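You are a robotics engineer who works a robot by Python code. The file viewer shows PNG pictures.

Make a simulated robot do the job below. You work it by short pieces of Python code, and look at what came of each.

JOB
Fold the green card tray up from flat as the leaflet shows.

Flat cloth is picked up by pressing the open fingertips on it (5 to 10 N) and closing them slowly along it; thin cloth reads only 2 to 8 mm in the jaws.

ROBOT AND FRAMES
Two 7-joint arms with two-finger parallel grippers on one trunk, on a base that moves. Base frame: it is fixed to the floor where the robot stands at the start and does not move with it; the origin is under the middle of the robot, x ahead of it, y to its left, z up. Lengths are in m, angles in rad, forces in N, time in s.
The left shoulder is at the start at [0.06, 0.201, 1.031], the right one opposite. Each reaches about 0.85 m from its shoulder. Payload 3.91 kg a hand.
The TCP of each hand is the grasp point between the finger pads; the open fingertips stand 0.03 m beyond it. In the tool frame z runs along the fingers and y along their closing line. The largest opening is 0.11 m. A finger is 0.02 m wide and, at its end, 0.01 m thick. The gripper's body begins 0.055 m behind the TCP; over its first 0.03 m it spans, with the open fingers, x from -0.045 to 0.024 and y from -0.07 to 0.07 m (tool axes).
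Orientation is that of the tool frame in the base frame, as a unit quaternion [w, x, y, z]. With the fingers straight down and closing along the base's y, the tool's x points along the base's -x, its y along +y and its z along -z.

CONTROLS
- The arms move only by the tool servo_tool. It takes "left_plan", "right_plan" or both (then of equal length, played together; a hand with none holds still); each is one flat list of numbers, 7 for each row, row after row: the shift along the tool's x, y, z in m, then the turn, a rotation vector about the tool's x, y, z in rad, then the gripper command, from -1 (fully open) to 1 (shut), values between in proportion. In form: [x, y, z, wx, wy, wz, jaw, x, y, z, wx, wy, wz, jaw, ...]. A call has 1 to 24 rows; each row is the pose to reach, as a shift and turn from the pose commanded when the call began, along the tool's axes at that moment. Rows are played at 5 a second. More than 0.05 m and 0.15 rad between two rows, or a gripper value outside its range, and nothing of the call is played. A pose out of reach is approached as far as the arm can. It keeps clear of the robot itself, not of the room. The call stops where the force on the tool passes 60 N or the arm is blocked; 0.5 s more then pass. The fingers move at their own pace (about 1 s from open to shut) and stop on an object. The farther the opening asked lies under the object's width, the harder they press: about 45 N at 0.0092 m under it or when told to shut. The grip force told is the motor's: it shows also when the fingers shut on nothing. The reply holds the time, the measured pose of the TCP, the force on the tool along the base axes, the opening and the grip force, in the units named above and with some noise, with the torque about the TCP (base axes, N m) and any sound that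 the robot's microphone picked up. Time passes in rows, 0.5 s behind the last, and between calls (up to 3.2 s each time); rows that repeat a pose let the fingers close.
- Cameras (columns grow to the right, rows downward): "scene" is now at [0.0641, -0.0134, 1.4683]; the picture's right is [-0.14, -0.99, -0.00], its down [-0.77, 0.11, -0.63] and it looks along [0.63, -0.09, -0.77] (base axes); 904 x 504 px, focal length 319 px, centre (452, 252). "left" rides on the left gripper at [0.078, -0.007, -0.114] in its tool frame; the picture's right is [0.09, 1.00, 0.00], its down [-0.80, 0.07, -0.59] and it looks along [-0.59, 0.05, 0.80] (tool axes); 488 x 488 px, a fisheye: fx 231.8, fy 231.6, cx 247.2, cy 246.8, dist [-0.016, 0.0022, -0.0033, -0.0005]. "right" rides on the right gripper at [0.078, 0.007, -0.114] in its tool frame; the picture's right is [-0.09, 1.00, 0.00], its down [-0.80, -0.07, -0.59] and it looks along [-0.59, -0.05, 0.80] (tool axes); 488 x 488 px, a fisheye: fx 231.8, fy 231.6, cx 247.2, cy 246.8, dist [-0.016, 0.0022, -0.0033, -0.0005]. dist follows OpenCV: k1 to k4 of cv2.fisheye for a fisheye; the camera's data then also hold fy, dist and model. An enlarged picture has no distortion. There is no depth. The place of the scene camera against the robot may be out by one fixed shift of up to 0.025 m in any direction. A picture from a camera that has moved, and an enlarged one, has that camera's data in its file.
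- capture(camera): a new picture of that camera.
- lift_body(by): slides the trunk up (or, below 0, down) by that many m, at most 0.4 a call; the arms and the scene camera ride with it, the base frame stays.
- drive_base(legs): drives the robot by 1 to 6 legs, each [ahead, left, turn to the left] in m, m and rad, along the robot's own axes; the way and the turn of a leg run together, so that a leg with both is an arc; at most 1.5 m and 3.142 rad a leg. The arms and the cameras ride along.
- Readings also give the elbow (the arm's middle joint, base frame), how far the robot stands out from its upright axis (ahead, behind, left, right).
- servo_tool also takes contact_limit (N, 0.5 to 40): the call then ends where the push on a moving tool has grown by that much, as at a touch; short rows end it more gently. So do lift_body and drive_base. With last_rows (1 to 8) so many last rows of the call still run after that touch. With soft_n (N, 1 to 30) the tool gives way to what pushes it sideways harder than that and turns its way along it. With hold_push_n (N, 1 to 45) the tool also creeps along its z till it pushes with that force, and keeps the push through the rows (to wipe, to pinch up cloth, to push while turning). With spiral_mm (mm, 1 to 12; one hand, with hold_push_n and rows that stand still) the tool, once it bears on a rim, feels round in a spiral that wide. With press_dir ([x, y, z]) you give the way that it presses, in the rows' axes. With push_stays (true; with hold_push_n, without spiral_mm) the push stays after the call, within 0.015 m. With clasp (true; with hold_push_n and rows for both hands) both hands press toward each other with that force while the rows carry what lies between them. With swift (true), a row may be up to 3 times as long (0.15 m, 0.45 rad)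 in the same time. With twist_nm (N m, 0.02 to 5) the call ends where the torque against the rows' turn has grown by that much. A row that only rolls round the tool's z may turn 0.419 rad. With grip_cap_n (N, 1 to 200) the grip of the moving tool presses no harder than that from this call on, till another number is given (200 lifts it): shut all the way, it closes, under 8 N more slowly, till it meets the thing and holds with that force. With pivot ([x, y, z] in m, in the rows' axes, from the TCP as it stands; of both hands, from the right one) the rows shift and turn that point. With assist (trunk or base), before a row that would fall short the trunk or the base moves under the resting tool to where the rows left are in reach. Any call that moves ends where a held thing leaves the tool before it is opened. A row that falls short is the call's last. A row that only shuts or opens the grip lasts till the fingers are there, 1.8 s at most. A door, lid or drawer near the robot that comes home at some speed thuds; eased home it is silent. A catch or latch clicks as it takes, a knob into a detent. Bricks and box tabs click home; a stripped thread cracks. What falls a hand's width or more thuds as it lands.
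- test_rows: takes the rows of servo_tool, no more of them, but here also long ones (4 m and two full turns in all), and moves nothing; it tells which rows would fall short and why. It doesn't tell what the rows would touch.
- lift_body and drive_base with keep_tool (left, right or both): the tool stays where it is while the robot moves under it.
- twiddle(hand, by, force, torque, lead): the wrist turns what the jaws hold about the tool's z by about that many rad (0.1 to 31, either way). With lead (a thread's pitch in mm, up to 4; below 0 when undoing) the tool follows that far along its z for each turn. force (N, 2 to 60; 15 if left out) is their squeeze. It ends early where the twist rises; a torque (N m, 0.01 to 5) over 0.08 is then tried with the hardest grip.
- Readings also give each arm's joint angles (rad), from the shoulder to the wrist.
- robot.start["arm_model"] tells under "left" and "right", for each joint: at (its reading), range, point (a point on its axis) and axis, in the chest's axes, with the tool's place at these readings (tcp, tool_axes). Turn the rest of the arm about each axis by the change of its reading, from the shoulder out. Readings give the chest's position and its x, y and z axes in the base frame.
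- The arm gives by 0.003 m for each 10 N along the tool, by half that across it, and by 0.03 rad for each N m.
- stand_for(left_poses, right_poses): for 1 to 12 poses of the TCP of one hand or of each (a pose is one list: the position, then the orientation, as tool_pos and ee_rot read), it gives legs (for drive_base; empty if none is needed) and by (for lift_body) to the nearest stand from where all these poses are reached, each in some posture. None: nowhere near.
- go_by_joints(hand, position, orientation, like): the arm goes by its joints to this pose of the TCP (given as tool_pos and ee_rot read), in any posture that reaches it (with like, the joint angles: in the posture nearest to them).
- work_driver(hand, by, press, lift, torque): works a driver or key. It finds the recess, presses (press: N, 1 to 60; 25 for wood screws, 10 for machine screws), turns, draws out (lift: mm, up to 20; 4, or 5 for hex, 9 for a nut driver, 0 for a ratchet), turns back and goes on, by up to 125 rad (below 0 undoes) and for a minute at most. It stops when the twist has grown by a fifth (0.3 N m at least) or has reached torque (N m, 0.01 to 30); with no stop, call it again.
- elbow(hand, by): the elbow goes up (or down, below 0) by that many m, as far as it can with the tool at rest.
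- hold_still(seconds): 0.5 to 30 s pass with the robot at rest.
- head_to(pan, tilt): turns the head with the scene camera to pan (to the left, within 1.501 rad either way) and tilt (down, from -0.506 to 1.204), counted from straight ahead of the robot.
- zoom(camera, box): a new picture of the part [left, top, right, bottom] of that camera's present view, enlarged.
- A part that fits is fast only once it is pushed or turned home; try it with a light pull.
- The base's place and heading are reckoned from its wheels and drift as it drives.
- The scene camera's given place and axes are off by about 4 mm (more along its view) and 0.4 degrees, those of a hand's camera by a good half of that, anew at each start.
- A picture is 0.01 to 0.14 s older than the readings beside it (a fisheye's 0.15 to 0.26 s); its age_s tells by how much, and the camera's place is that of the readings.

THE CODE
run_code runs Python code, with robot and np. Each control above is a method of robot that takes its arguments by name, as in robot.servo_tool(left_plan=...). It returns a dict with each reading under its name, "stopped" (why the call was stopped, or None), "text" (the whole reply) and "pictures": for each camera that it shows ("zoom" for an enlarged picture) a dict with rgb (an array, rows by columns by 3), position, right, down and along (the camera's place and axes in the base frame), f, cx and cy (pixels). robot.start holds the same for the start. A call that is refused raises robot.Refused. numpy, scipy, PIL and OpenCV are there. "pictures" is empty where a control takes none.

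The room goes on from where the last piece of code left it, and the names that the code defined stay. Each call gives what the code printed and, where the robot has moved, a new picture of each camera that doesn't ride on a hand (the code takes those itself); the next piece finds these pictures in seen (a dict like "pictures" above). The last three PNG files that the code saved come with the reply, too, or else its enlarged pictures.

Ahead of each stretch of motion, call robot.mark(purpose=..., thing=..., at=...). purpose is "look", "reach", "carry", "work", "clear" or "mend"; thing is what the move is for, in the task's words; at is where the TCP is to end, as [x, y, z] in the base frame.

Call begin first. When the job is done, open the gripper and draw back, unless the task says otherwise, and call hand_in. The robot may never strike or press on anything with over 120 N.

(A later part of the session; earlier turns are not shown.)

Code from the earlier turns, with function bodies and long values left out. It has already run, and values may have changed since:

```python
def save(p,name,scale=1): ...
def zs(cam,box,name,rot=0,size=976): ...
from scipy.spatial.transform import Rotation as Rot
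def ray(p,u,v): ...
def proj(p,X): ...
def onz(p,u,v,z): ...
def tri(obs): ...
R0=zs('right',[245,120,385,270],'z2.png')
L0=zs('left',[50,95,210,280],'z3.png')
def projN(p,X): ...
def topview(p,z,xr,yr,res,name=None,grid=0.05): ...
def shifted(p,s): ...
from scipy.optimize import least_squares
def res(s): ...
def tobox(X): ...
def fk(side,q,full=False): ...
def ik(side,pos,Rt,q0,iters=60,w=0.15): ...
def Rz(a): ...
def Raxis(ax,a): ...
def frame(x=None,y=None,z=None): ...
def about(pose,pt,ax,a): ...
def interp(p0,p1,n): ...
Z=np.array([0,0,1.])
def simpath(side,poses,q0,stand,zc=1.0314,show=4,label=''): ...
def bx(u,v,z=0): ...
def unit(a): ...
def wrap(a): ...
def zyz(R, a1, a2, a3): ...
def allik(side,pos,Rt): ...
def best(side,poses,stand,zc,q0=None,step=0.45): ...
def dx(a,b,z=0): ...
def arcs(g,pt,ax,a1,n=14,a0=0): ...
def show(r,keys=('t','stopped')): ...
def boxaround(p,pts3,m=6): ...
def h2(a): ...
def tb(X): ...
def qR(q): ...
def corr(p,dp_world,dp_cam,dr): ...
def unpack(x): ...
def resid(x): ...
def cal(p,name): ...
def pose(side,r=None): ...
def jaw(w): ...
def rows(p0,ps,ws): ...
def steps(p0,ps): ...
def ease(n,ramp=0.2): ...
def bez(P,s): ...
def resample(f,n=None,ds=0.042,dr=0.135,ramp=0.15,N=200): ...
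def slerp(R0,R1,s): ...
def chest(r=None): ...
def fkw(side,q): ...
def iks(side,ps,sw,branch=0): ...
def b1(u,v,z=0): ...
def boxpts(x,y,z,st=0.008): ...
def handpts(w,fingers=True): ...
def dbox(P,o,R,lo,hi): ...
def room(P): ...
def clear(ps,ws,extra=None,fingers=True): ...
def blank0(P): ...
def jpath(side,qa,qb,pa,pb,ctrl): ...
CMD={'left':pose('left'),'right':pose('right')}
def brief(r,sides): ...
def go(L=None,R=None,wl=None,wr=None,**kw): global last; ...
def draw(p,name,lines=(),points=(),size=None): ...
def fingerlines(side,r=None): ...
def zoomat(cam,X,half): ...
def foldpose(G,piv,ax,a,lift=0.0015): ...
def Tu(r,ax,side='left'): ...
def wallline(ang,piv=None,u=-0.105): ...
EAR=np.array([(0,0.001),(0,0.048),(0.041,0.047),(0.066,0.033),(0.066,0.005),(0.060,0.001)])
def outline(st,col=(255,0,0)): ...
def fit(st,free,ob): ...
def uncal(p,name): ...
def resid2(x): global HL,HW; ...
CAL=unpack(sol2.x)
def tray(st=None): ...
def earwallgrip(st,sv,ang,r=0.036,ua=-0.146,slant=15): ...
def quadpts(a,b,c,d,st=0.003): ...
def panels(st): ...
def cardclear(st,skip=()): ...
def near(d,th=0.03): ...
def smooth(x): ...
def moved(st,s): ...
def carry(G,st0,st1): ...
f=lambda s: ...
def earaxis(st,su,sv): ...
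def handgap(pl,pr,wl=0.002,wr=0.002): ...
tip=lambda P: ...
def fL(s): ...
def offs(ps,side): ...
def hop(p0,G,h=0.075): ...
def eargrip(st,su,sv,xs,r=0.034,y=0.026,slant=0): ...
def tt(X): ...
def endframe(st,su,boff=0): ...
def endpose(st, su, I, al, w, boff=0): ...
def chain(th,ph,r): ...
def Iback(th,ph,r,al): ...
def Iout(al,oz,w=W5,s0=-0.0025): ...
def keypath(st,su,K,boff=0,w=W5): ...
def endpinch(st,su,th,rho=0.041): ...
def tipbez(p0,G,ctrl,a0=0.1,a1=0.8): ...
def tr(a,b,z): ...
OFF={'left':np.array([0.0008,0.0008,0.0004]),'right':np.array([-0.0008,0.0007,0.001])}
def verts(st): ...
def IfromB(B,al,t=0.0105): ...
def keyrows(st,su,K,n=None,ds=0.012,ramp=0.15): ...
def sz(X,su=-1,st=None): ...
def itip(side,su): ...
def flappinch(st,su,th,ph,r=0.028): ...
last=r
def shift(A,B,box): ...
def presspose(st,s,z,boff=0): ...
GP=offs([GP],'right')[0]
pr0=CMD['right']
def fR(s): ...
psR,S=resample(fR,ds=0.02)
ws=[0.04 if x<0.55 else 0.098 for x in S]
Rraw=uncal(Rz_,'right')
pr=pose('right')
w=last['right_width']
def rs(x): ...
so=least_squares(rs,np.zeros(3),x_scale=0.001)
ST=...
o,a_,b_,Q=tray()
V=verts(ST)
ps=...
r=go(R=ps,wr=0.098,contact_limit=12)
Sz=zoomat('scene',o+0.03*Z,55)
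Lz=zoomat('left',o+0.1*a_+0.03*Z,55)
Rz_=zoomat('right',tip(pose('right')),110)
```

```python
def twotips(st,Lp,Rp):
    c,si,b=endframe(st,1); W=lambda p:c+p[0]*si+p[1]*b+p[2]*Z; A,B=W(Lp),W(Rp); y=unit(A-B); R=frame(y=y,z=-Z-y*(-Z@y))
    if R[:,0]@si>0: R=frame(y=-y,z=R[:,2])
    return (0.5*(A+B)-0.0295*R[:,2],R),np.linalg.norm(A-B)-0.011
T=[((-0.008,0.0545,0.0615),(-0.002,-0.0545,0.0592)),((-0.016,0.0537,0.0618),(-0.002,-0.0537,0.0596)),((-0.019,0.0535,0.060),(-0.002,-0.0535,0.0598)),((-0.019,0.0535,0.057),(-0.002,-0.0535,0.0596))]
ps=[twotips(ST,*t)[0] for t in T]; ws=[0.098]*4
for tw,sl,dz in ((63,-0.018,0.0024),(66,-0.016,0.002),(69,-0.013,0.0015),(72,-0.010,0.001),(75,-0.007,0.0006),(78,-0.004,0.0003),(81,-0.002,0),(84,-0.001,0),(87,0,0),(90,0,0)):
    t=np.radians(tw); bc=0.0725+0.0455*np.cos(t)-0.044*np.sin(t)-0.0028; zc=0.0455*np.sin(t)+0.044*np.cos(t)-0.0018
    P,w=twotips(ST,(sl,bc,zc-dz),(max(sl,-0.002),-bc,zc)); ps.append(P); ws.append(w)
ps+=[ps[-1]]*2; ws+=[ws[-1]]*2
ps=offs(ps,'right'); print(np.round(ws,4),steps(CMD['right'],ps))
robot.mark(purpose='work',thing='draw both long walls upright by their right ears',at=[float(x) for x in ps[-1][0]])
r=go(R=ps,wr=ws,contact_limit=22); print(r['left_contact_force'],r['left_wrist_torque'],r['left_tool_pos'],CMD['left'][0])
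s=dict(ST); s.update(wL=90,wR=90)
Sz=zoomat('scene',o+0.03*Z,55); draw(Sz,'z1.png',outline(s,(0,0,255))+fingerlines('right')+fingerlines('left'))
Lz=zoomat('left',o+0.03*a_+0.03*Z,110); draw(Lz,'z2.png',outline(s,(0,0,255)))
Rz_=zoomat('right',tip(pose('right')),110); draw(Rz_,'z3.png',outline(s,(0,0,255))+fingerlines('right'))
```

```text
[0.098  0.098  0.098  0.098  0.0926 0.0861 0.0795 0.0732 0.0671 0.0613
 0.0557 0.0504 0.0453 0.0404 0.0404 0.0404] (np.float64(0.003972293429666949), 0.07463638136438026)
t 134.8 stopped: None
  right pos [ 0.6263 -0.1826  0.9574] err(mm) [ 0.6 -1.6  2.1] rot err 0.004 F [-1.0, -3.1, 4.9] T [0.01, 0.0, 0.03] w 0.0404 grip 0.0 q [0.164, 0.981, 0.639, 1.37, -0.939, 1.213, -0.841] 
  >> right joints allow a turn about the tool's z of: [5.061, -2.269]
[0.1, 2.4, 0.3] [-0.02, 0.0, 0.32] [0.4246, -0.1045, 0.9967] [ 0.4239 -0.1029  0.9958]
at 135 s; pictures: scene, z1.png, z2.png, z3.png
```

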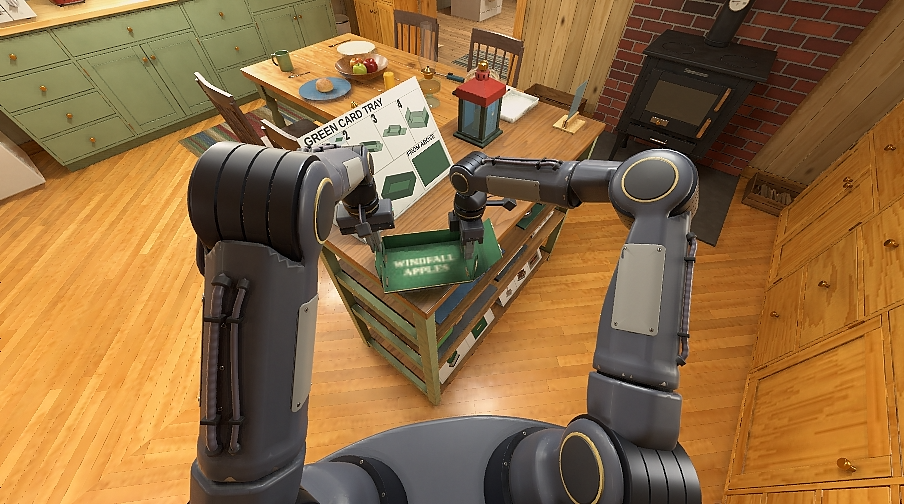

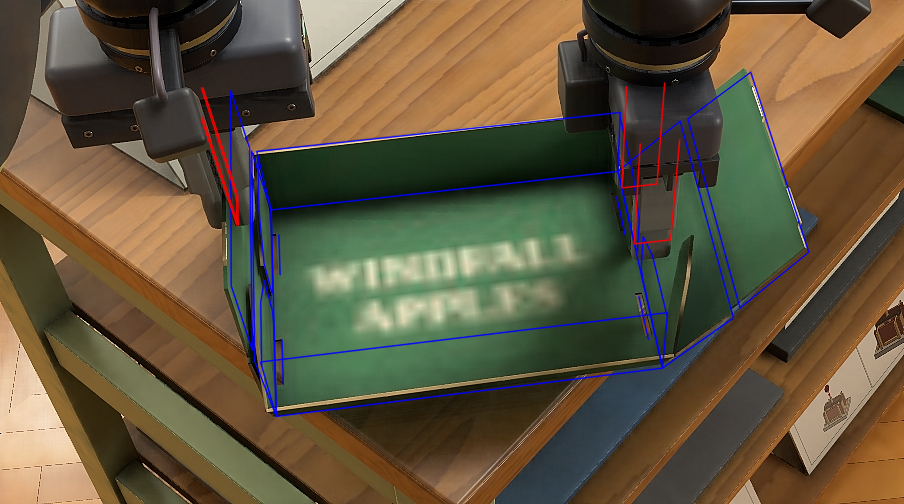

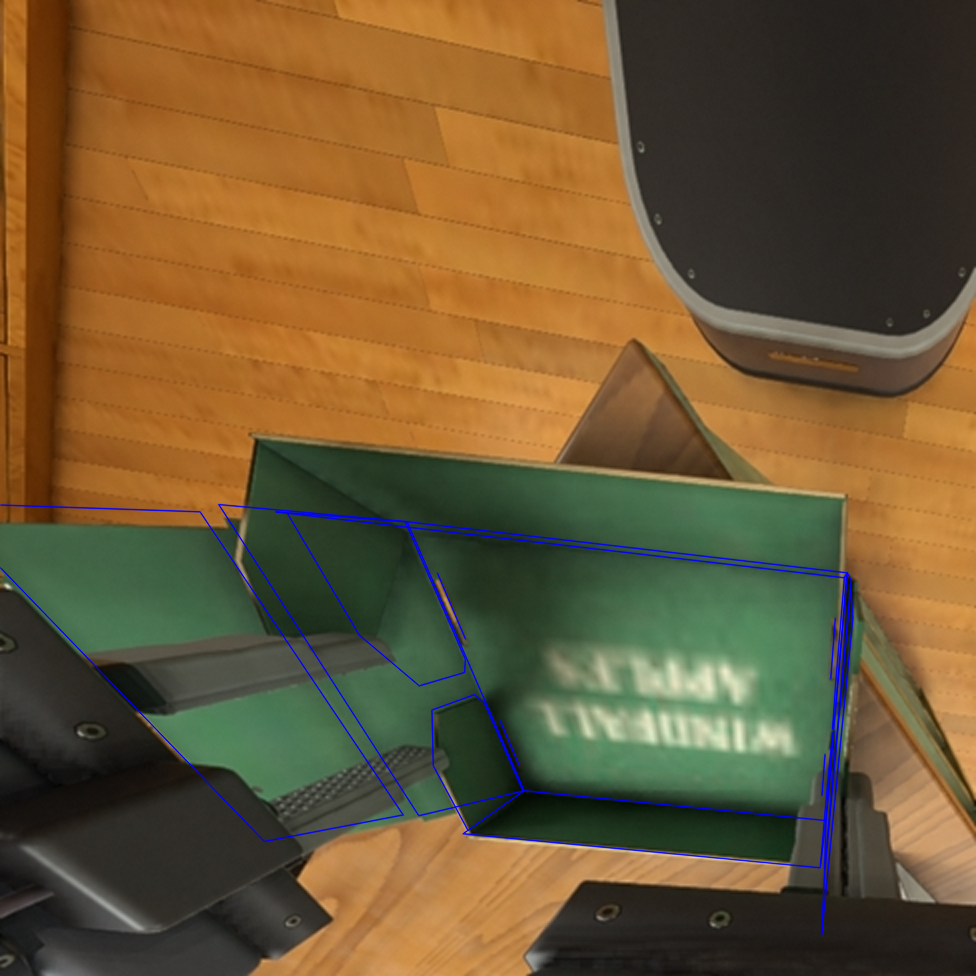

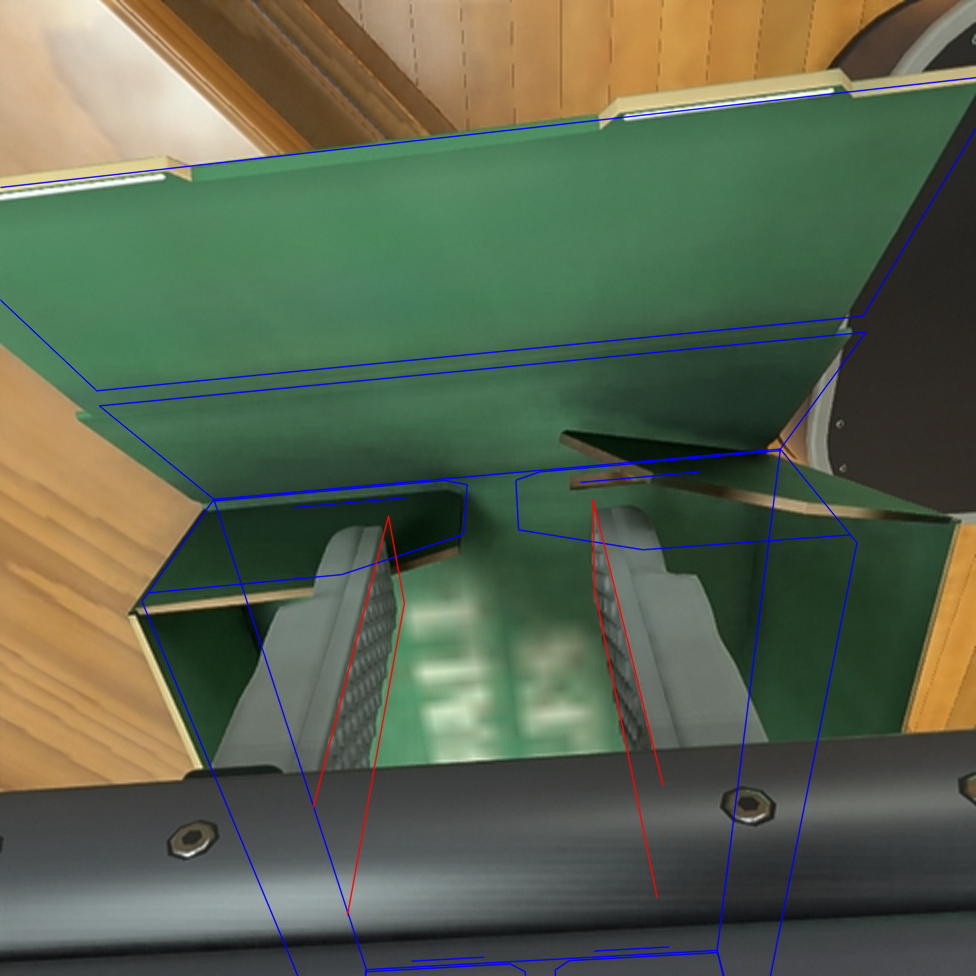

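```python
def twotips(st,Lp,Rp,al=0):
    c,si,b=endframe(st,1); W=lambda p:c+p[0]*si+p[1]*b+p[2]*Z; A,B=W(Lp),W(Rp); y=unit(A-B); t=-Z*np.cos(np.radians(al))+si*np.sin(np.radians(al)); R=frame(y=y,z=t-y*(t@y))
    if R[:,0]@si>0: R=frame(y=-y,z=R[:,2])
    return (0.5*(A+B)-0.0295*R[:,2],R),np.linalg.norm(A-B)-0.011
T=[((0,0.0257,0.052),(0,-0.0257,0.052),3),((0,0.0257,0.062),(0,-0.0257,0.062),9),((-0.004,0.0257,0.070),(-0.004,-0.0257,0.070),16),((-0.012,0.0257,0.073),(-0.012,-0.0257,0.073),22),((-0.017,0.0257,0.073),(-0.017,-0.0257,0.073),24)]
ps=offs([twotips(ST,*t)[0] for t in T],'right'); print(steps(CMD['right'],ps))
robot.mark(purpose='mend',thing='the two right ears: hook both with slanted fingertips',at=[float(x) for x in ps[-1][0]])
r=go(R=ps,wr=[0.0404,0.0404,0.0404,0.086,0.086])
s=dict(ST); s.update(wL=75,wR=60,eFL=72,eFR=70)
Sz=zoomat('scene',o+0.03*Z,55); draw(Sz,'z1.png',outline(s,(0,0,255))+fingerlines('right'))
Lz=zoomat('left',o+0.07*a_+0.03*Z,80); draw(Lz,'z2.png',outline(s,(0,0,255)))
Rz_=zoomat('right',tip(pose('right')),110); draw(Rz_,'z3.png',outline(s,(0,0,255))+fingerlines('right'))
```

```text
(np.float64(0.01110028573215332), 0.122173047639603)
t 136.4 stopped: None
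  right pos [ 0.6548 -0.1917  0.9798] err(mm) [ 2.  -0.4 -2.3] rot err 0.006 F [0.8, 0.8, 0.3] T [0.02, -0.01, 0.01] w 0.0857 grip 0.0 q [0.501, 0.967, 0.883, 1.388, -0.698, 1.121, -1.134] 
  >> right joints allow a turn about the tool's z of: [5.061, -2.094]
at 136 s; pictures: scene, z1.png, z2.png, z3.png
```

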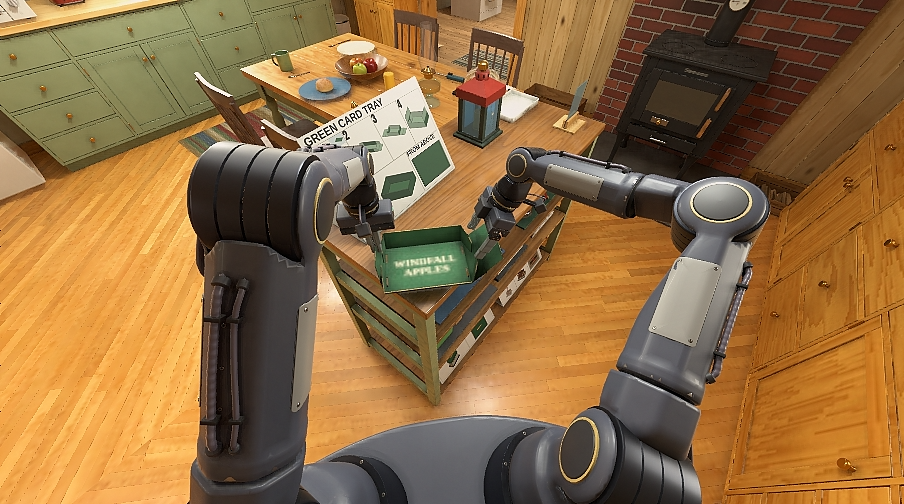

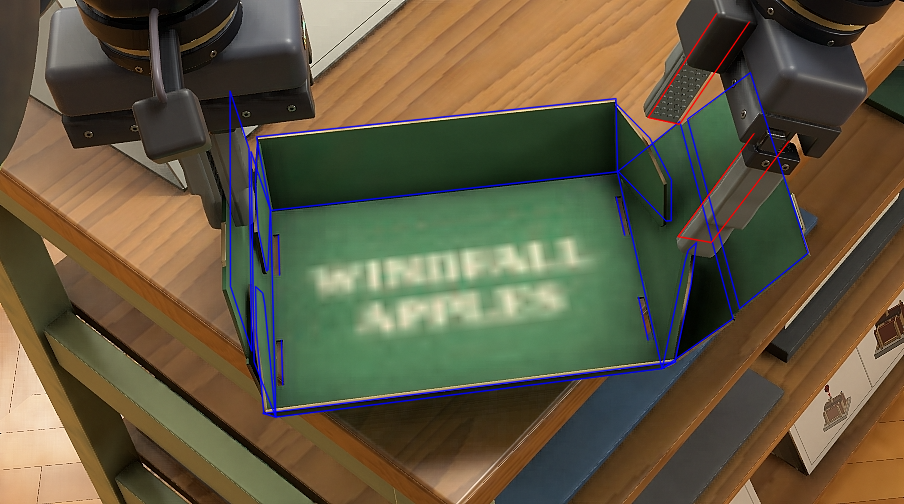

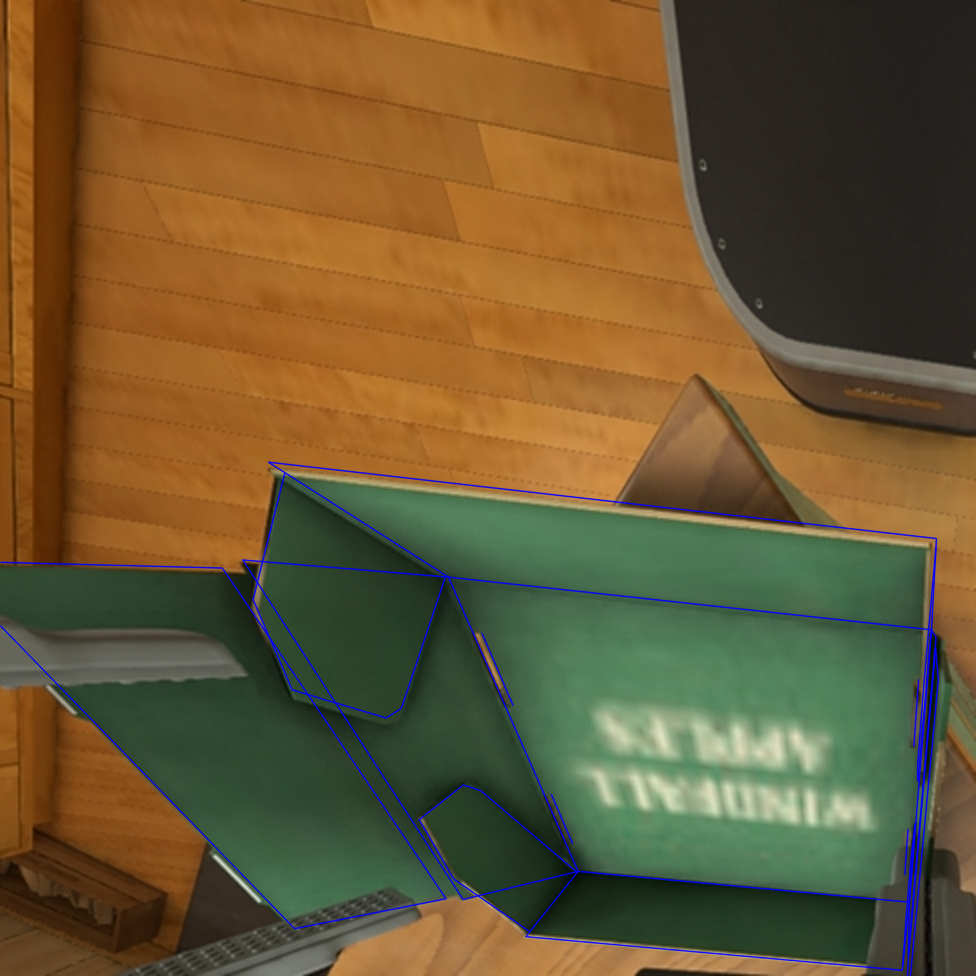

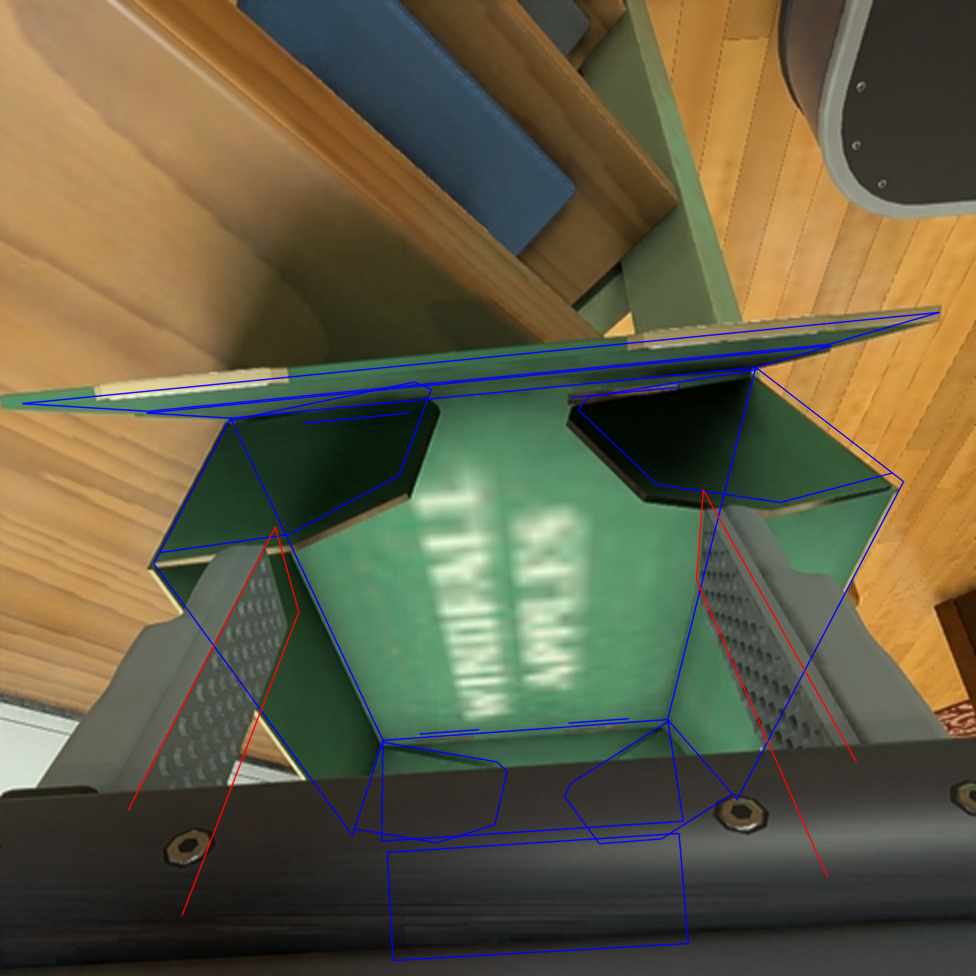

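```python
CIT={'left':(np.array([0.078,-0.007,-0.114]),),'right':(np.array([0.078,0.007,-0.114]),)}
for sd,p in (('left',L0),('right',R0)):
    Rt=qR(robot.start[sd+'_ee_rot']); M=np.stack([unit(p['right']),unit(p['down']),unit(p['along'])],1); CIT[sd]=(CIT[sd][0],Rot.from_matrix(Rt.T@M).as_matrix()); print(sd,Rt.T@(p['position']-np.array(robot.start[sd+'_tool_pos'])))
def toolfromcam(p,sd):
    raw=uncal(p,sd); M=np.stack([raw['right'],raw['down'],raw['along']],1); Rt=Rot.from_matrix(M@CIT[sd][1].T).as_matrix(); return (raw['position']-Rt@CIT[sd][0],Rt)
Rraw2=uncal(Rz_,'right'); prB=toolfromcam(Rz_,'right'); print(prB[0]-pose('right')[0],prB[0]-CMD['right'][0])
M=np.stack([Rraw['right'],Rraw['down'],Rraw['along']],1); RtA=Rot.from_matrix(M@CIT['right'][1].T).as_matrix(); prA=(Rraw['position']-RtA@CIT['right'][0],RtA)
rc0=CAL['rc']-so.x
def rs(x):
    o_=[]
    for raw,pr,w,pp in ((Rraw,prA,0.0975,((275,516),(714,478))),(Rraw2,prB,0.0857,((262,545),(722,508)))):
        c=corr(raw,np.zeros(3),rc0+x,CAL['rr'])
        for sgn,px in zip((-1,1),pp): o_+=list(proj(c,pr[0]+pr[1]@np.array([0.0095,sgn*(w/2+0.0012),0.0285]))-h2(px))
    return np.r_[o_,x/0.002]
so2=least_squares(rs,np.zeros(3),x_scale=0.001); print(rc0,so2.x,so2.fun)
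```

```text
left [ 0.0779 -0.0067 -0.1134]
right [ 0.0779  0.0072 -0.1136]
[-0.0014  0.0009  0.0013] [ 0.0006  0.0005 -0.001 ]
[0.0007 0.     0.0014] [-0.0011  0.0029  0.0007] [-2.3385  0.5282  4.0006  0.6801  2.4216 -0.3124 -4.0106 -0.4754 -0.5581
  1.4681  0.3365]
at 136 s; pictures: none, as the robot has not moved
```

```python
CAL['rc']=rc0+so2.x; Rz_=cal(Rraw2,'right')
ST=fit(s,['x','y','yaw','wR','wL','eFR','eFL'],[(Sz,dict(wNR=(266,411),wFR=(675,359),wNL=(258,138),wFL=(614,100),sFR0=(647,337),sFR1=(640,297),sNR0=(281,384),sNR1=(279,341),sNL1=(277,275),sNL0=(275,235),fFR=(807,253),eFL3=(664,178))),(Lz,dict(wFR=(270,468),bFR=(447,577),bFL=(577,872),eFR3=(292,698),eFL3=(421,818),wFL=(527,935),sFR0=(479,634),sFR1=(508,704))),(Rz_,dict(wFL=(151,567),wFR=(897,487),eFL3=(410,496),eFR3=(644,499),eFL2=(293,549),eFR2=(772,514)))])
o,a_,b_,Q=tray(); V=verts(ST)
for k in ('eFL2','eFL3','eFR2','eFR3'): print(k,sz(V[k],1))
print('tip',sz(tip(prB),1))
def earpt(tw,ep,x=0.045,y=0.0448):
    t,e=np.radians(tw),np.radians(ep); return np.array([-x*np.cos(e),0.0725+y*np.cos(t)-x*np.sin(e)*np.sin(t),y*np.sin(t)+x*np.sin(e)*np.cos(t)])
for tw,ep in ((ST['wR'],ST['eFR']),(ST['wL'],ST['eFL']),(68,82),(75,88),(82,92),(90,94)): print(round(tw),round(ep),earpt(tw,ep))
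```

```text
{'x': 0.5276, 'y': -0.144, 'yaw': -20.7762, 'wR': 61.0854, 'wL': 74.5194, 'eFR': 71.5788, 'eFL': 75.6215} rms mm 1.14 [-1.6  0.2  0.3  0.1 -1.4 -0.9  0.5 -1.4  0.4  1.4 -1.1 -0.4  0.8  0.7
  1.1 -0.6  1.1  0.3  1.6  0.1  0.5 -0.6  0.   1.2 -0.7 -0.7  0.3 -0.
  0.6 -0.6  3.5 -1.   2.   0.7 -0.4  1.   1.  -0.5  2.3  0.7 -0.5 -0.5
  2.3 -0.9 -1.1 -1.2  1.3 -2.  -0.3 -1.1  1.1 -1.6]
eFL2 [-0.0093  0.055   0.0463]
eFL3 [-0.0155  0.048   0.0193]
eFR2 [-0.0121  0.059  -0.0608]
eFR3 [-0.02    0.0583 -0.0332]
tip [-0.0169  0.0721  0.0008]
61 72 [-0.0142  0.0568  0.0599]
75 76 [-0.0112  0.0424  0.0548]
68 82 [-0.0063  0.048   0.0582]
75 88 [-0.0016  0.0407  0.0549]
82 92 [0.0016 0.0342 0.0506]
90 94 [0.0031 0.0276 0.0448]
at 136 s; pictures: none, as the robot has not moved
```

```python
import inspect
from PIL import Image
ps=robot.capture(camera='scene')['pictures']['scene']
pl=robot.capture(camera='left')['pictures']['left']
rr=robot.capture(camera='right')
pr=rr['pictures']['right']
print(rr['text'])
o,a_,b_,Q=tray()
z=zoomat('scene',o+np.array([0,0,0.04]),110)
print(type(z), z.keys() if hasattr(z,'keys') else '')
Image.fromarray(z['rgb']).save('s.png')
Image.fromarray(np.hstack([pl['rgb'],pr['rgb']])).resize((1952,976),Image.LANCZOS).save('h.png')
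Image.fromarray(ps['rgb']).save('full.png')
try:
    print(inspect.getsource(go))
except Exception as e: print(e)
```

```text
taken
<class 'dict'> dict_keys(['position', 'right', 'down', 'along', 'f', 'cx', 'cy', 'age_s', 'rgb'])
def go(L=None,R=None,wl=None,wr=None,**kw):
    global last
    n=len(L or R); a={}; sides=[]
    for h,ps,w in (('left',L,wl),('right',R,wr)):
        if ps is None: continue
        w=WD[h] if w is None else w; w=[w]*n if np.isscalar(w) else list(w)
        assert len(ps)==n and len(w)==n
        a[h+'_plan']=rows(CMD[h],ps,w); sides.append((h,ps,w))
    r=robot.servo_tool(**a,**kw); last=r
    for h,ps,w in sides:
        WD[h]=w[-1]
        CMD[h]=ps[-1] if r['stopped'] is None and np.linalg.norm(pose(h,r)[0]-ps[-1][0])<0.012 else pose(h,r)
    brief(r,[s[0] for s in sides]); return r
at 136 s; pictures: s.png, h.png, full.png
```

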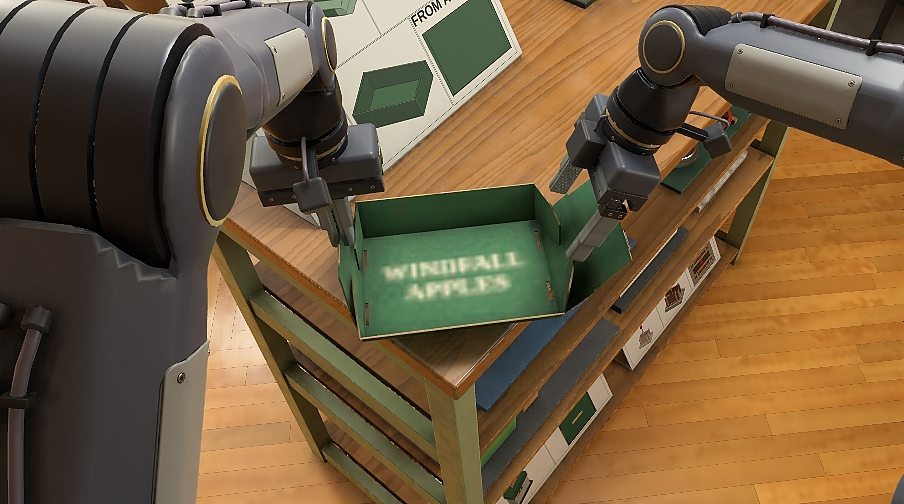

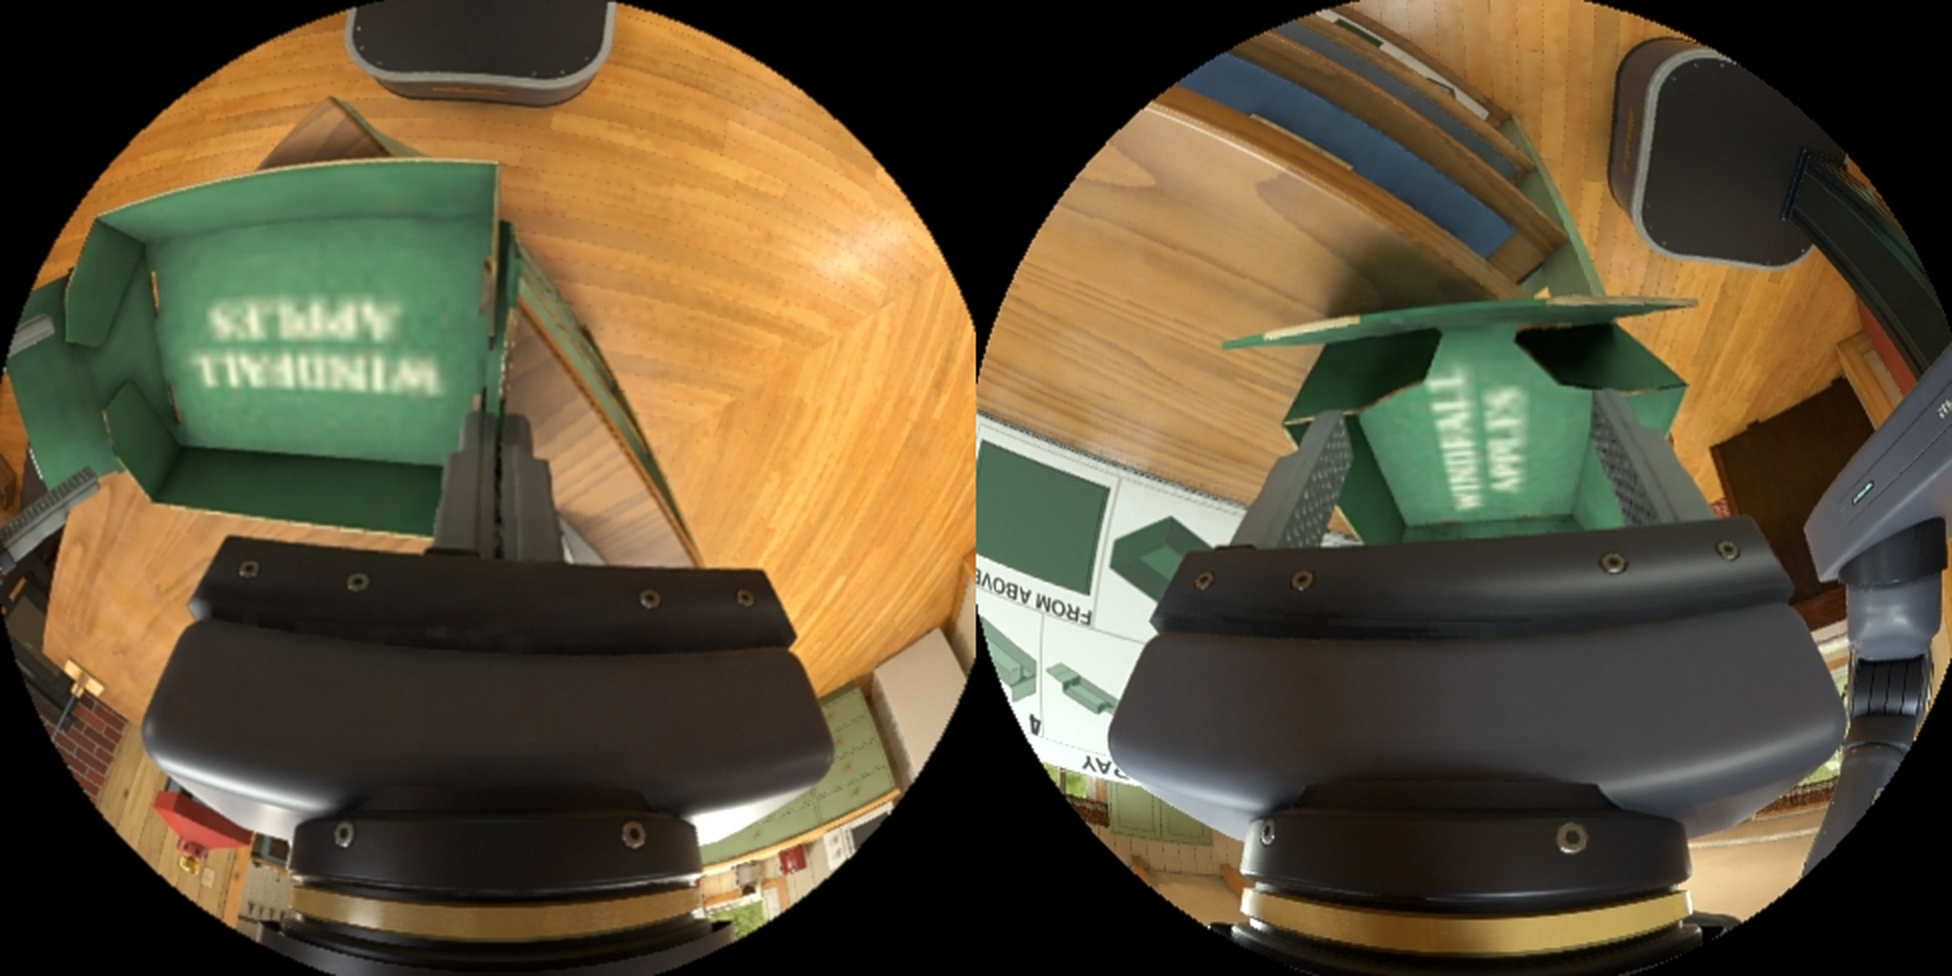

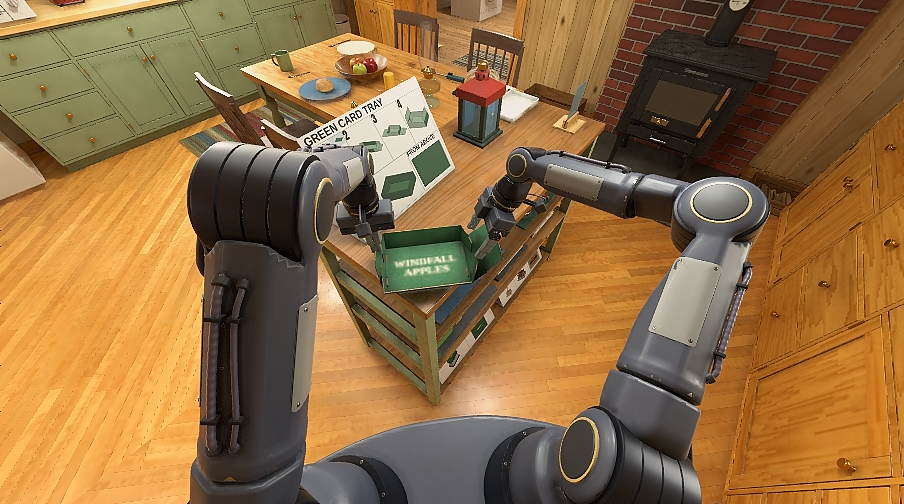

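```python
print(EAR)
def earpress(u,pre=0.002,db=-0.001,al=24):
    pL=earpt(74.5+15.5*u,75.6+17*u); pR=earpt(61+29*u,71.6+21*u)
    Lp=(pL[0]-0.001,pL[1]+db,pL[2]+0.001-pre); Rp=(pR[0]-0.001,-(pR[1]+db),pR[2]+0.001-pre)
    return twotips(ST,Lp,Rp,al),Lp,Rp
for u in (0,.25,.5,.75,1):
    (P,w),Lp,Rp=earpress(u); print(u,np.round(Lp,4),np.round(Rp,4),round(w,4))
P0=earpress(0,pre=-0.006)[0]; P1=earpress(0,pre=-0.002)[0]; P2=earpress(0,pre=0.0005)[0]
ps=[P0[0],P1[0],P2[0]]; ws=[P0[1]]*3
us=[0.0,0.1,0.2,0.3]
for i,u in enumerate(us):
    ps.append(earpress(u)[0][0]); ws.append(earpress(us[min(i+1,len(us)-1)])[0][1])
ps=offs(ps,'right'); print(np.round(ws,4),steps(CMD['right'],ps))
robot.mark(purpose='work',thing='right ears and long walls of the green card tray',at=[float(x) for x in earpress(1)[0][0][0]])
r=go(R=ps,wr=ws)
z=zoomat('scene',o+np.array([0,0,0.04]),75)
Image.fromarray(z['rgb']).save('s.png')
pl=robot.capture(camera='left')['pictures']['left']; pr=robot.capture(camera='right')['pictures']['right']
Image.fromarray(np.hstack([pl['rgb'],pr['rgb']])).resize((1952,976),Image.LANCZOS).save('h.png')
```

```text
[[0.    0.001]
 [0.    0.048]
 [0.041 0.047]
 [0.066 0.033]
 [0.066 0.005]
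 [0.06  0.001]]
0 [-0.0122  0.0415  0.0538] [-0.0152 -0.0559  0.0589] 0.0865
0.25 [-0.0089  0.0371  0.0518] [-0.0112 -0.0474  0.0568] 0.0737
0.5 [-0.0056  0.0332  0.0494] [-0.0072 -0.0396  0.0535] 0.0619
0.75 [-0.0023  0.0296  0.0467] [-0.0031 -0.0326  0.0491] 0.0513
1 [0.001  0.0265 0.0438] [ 0.001  -0.0265  0.0438] 0.0421
[0.0865 0.0865 0.0865 0.0813 0.0762 0.0713 0.0713] (np.float64(0.010679892526216705), 0.061693943253751785)
t 138.1 stopped: None
  right pos [ 0.6458 -0.1924  0.965 ] err(mm) [ 1.1 -1.4  2.2] rot err 0.008 F [0.8, -3.3, 7.4] T [0.15, 0.0, 0.02] w 0.0709 grip 0.0 q [0.475, 1.019, 0.864, 1.347, -0.686, 1.164, -1.152] 
  >> right joints allow a turn about the tool's z of: [5.061, -2.094]
at 138 s; pictures: scene, s.png, h.png
```

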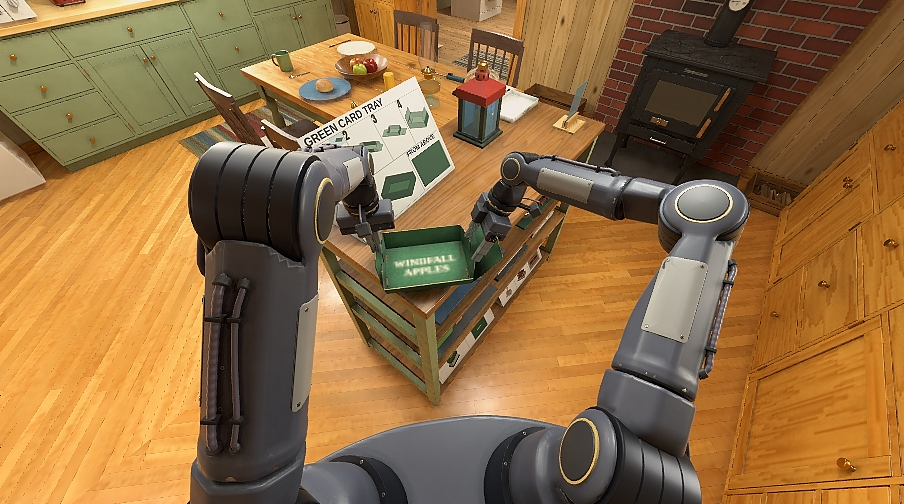

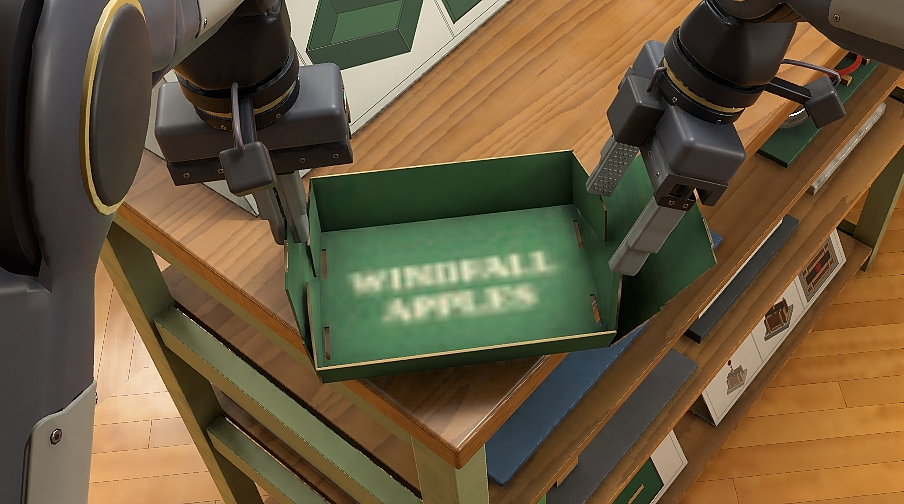

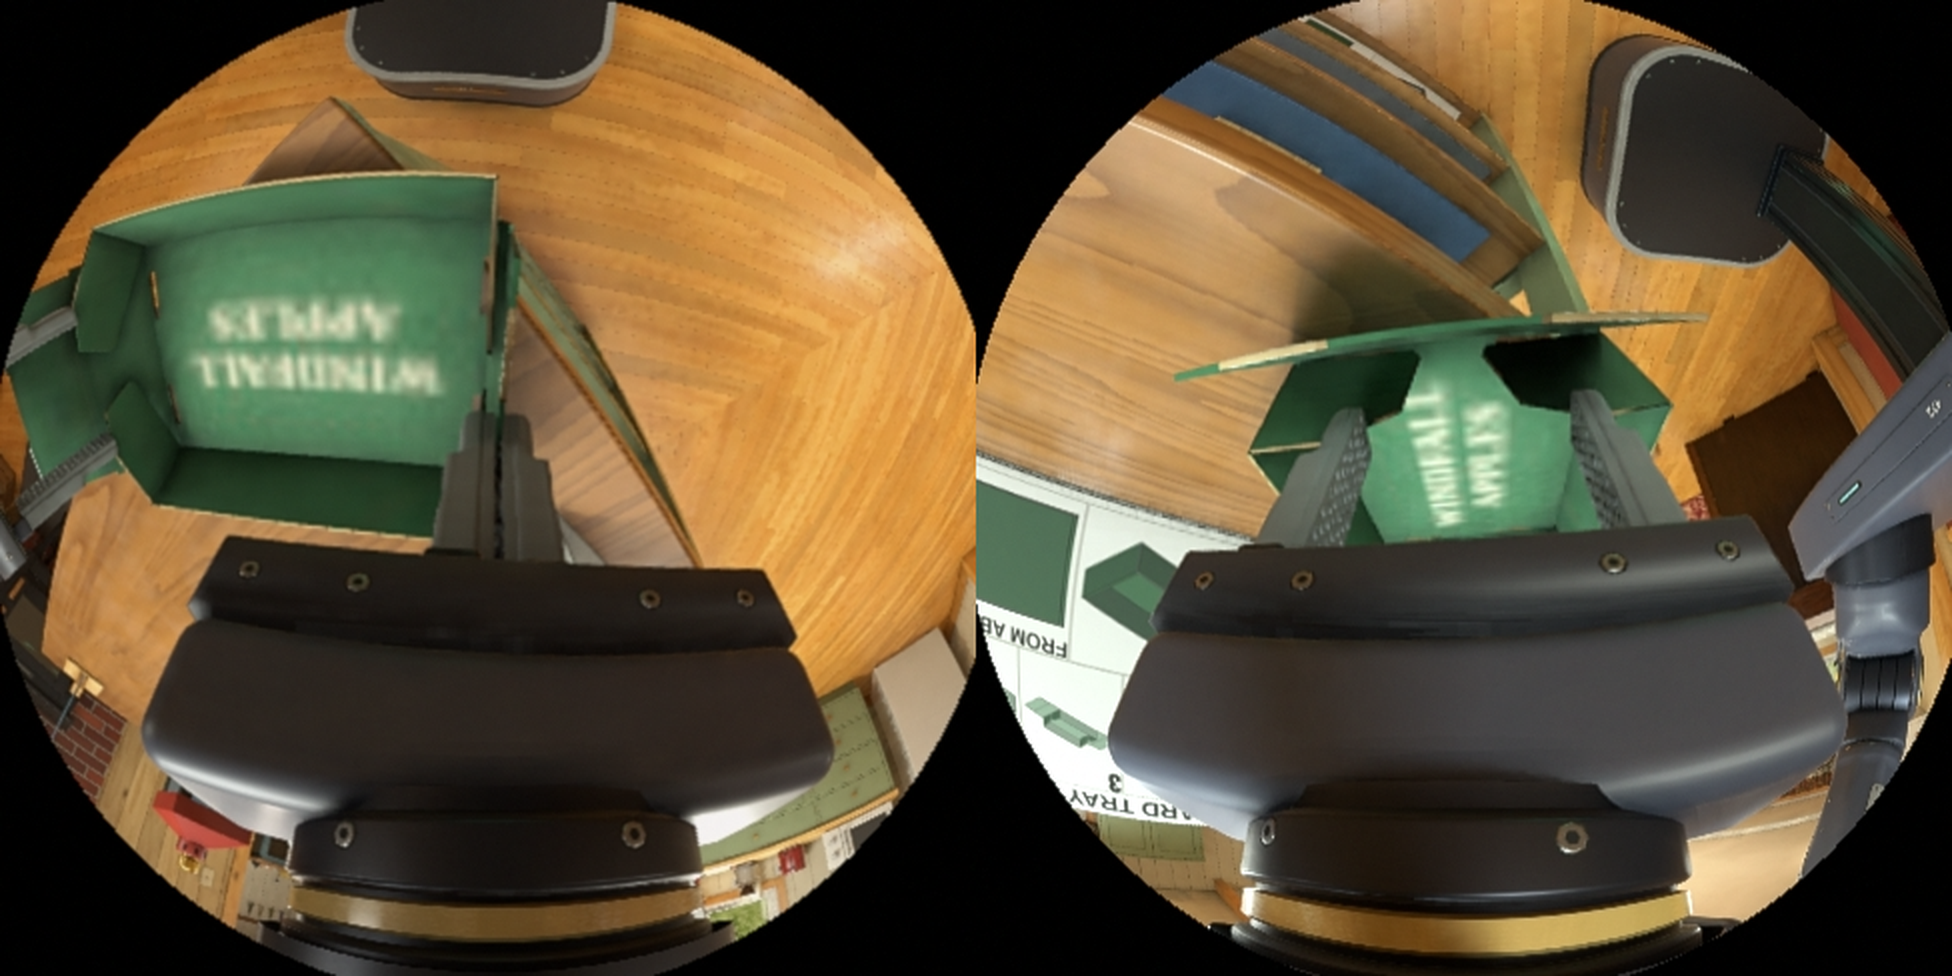

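```python
z=cal(robot.zoom(camera='right',box=[120,130,370,290])['pictures']['zoom'],'right')
print(z['rgb'].shape)
Image.fromarray(z['rgb']).resize((z['rgb'].shape[1]*2,z['rgb'].shape[0]*2),Image.LANCZOS).save('h.png')
c,si,b=endframe(ST,1)
z2=zoomat('scene',c+np.array([0,0,0.04]),42); Image.fromarray(z2['rgb']).save('s.png')
z3=zoomat('left',c+np.array([0,0,0.04]),60); Image.fromarray(z3['rgb']).resize((976,976),Image.LANCZOS).save('l.png')
```

```text
(488, 488, 3)
at 138 s; pictures: h.png, s.png, l.png
```

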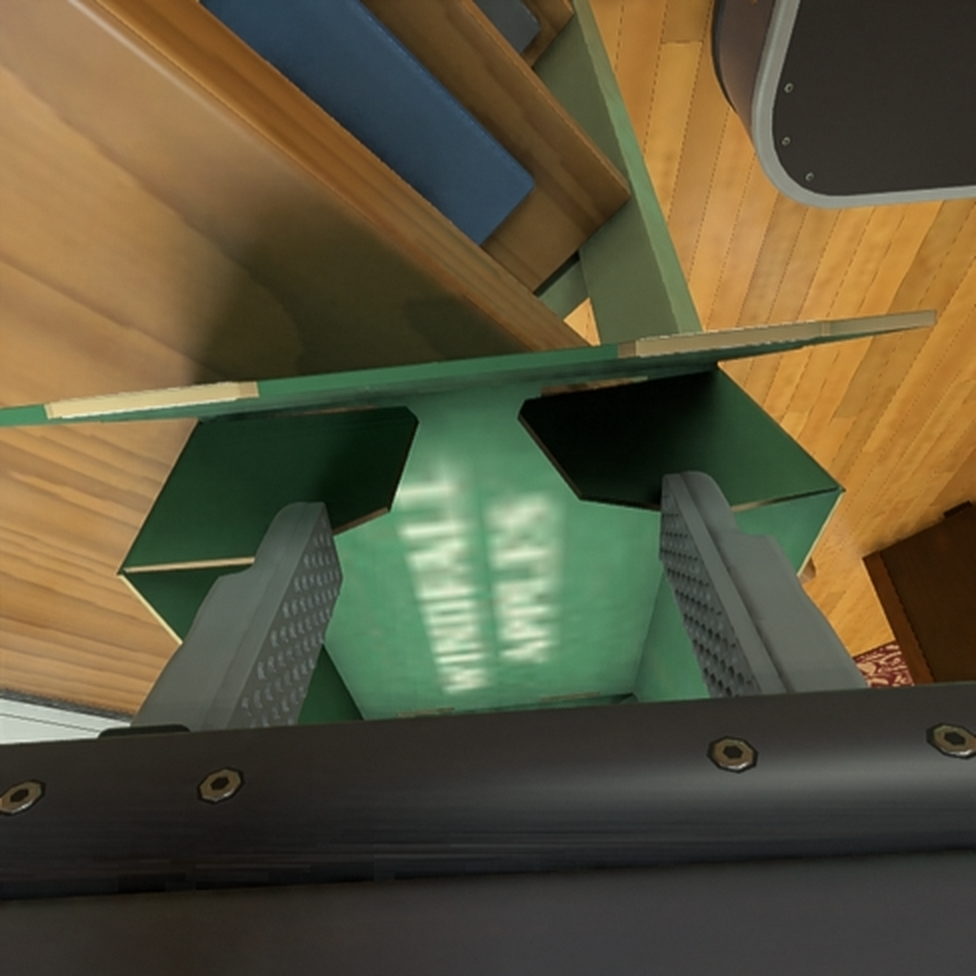

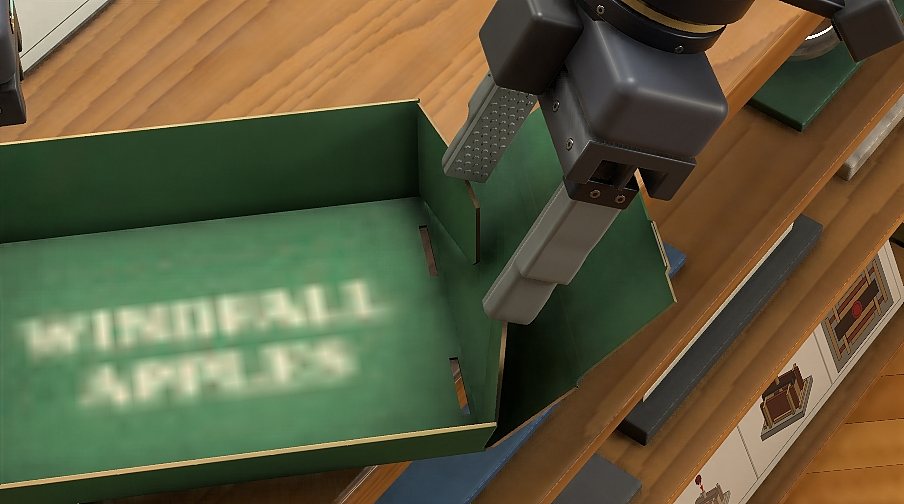

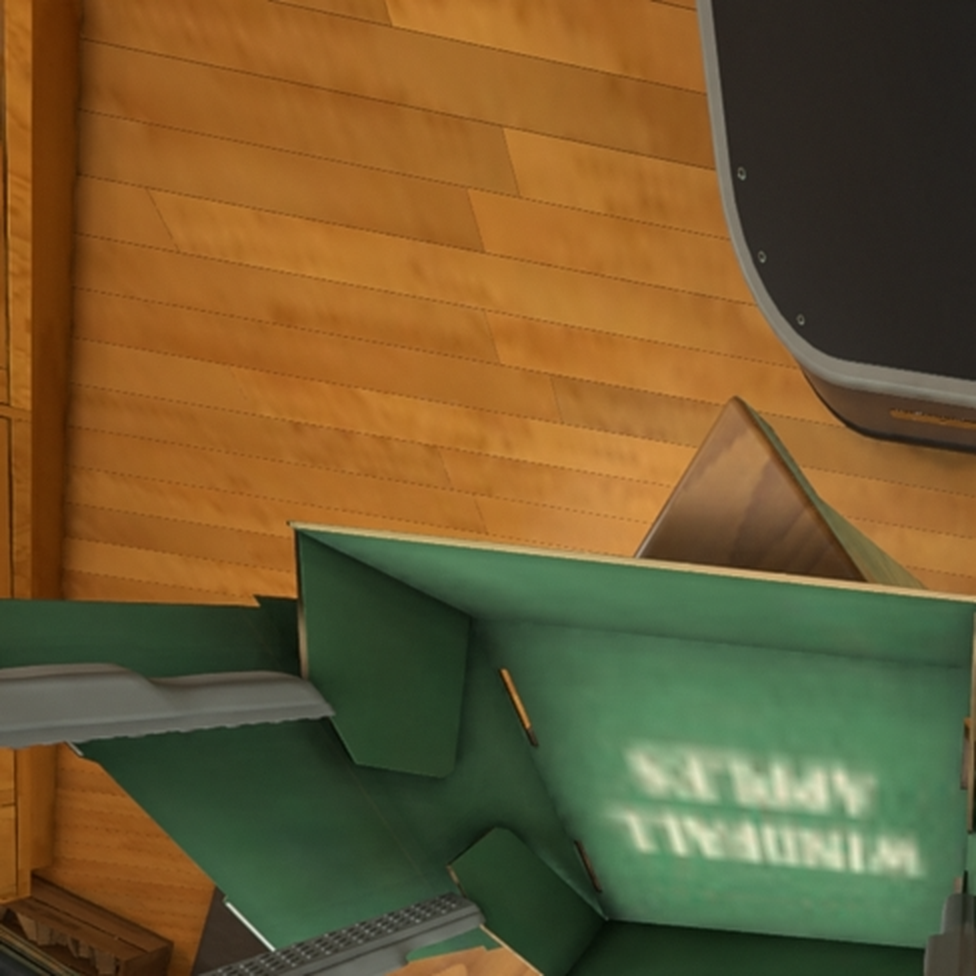

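```python
us=[0.37,0.46,0.55,0.64,0.73,0.82,0.91,1.0,1.0]
ps=offs([earpress(u,pre=0.002-0.0005*u)[0][0] for u in us],'right')
ws=[earpress(min(u+0.06,0.93))[0][1] for u in us]
ws[6]=ws[7]=ws[8]=ws[5]-0.0032
print(np.round(ws,4),steps(CMD['right'],ps))
r=go(R=ps,wr=ws)
print(r['left_contact_force'])
z=zoomat('scene',o+np.array([0,0,0.04]),75)
Image.fromarray(z['rgb']).save('s.png')
pl=robot.capture(camera='left')['pictures']['left']; pr=robot.capture(camera='right')['pictures']['right']
Image.fromarray(np.hstack([pl['rgb'],pr['rgb']])).resize((1952,976),Image.LANCZOS).save('h.png')
```

```text
[0.0651 0.061  0.057  0.0533 0.0497 0.0463 0.0431 0.0431 0.0431] (np.float64(0.002007229897568433), 0.017131721889694446)
t 140.0 stopped: None
  right pos [ 0.637  -0.1857  0.9582] err(mm) [ 1.  -1.   4.8] rot err 0.011 F [1.0, -0.8, 11.4] T [0.03, 0.1, 0.06] w 0.0417 grip 0.0 q [0.469, 1.014, 0.85, 1.396, -0.719, 1.061, -1.114] 
  >> right joints allow a turn about the tool's z of: [5.061, -2.094]
[-0.7, 2.1, 0.2]
at 140 s; pictures: scene, s.png, h.png
```

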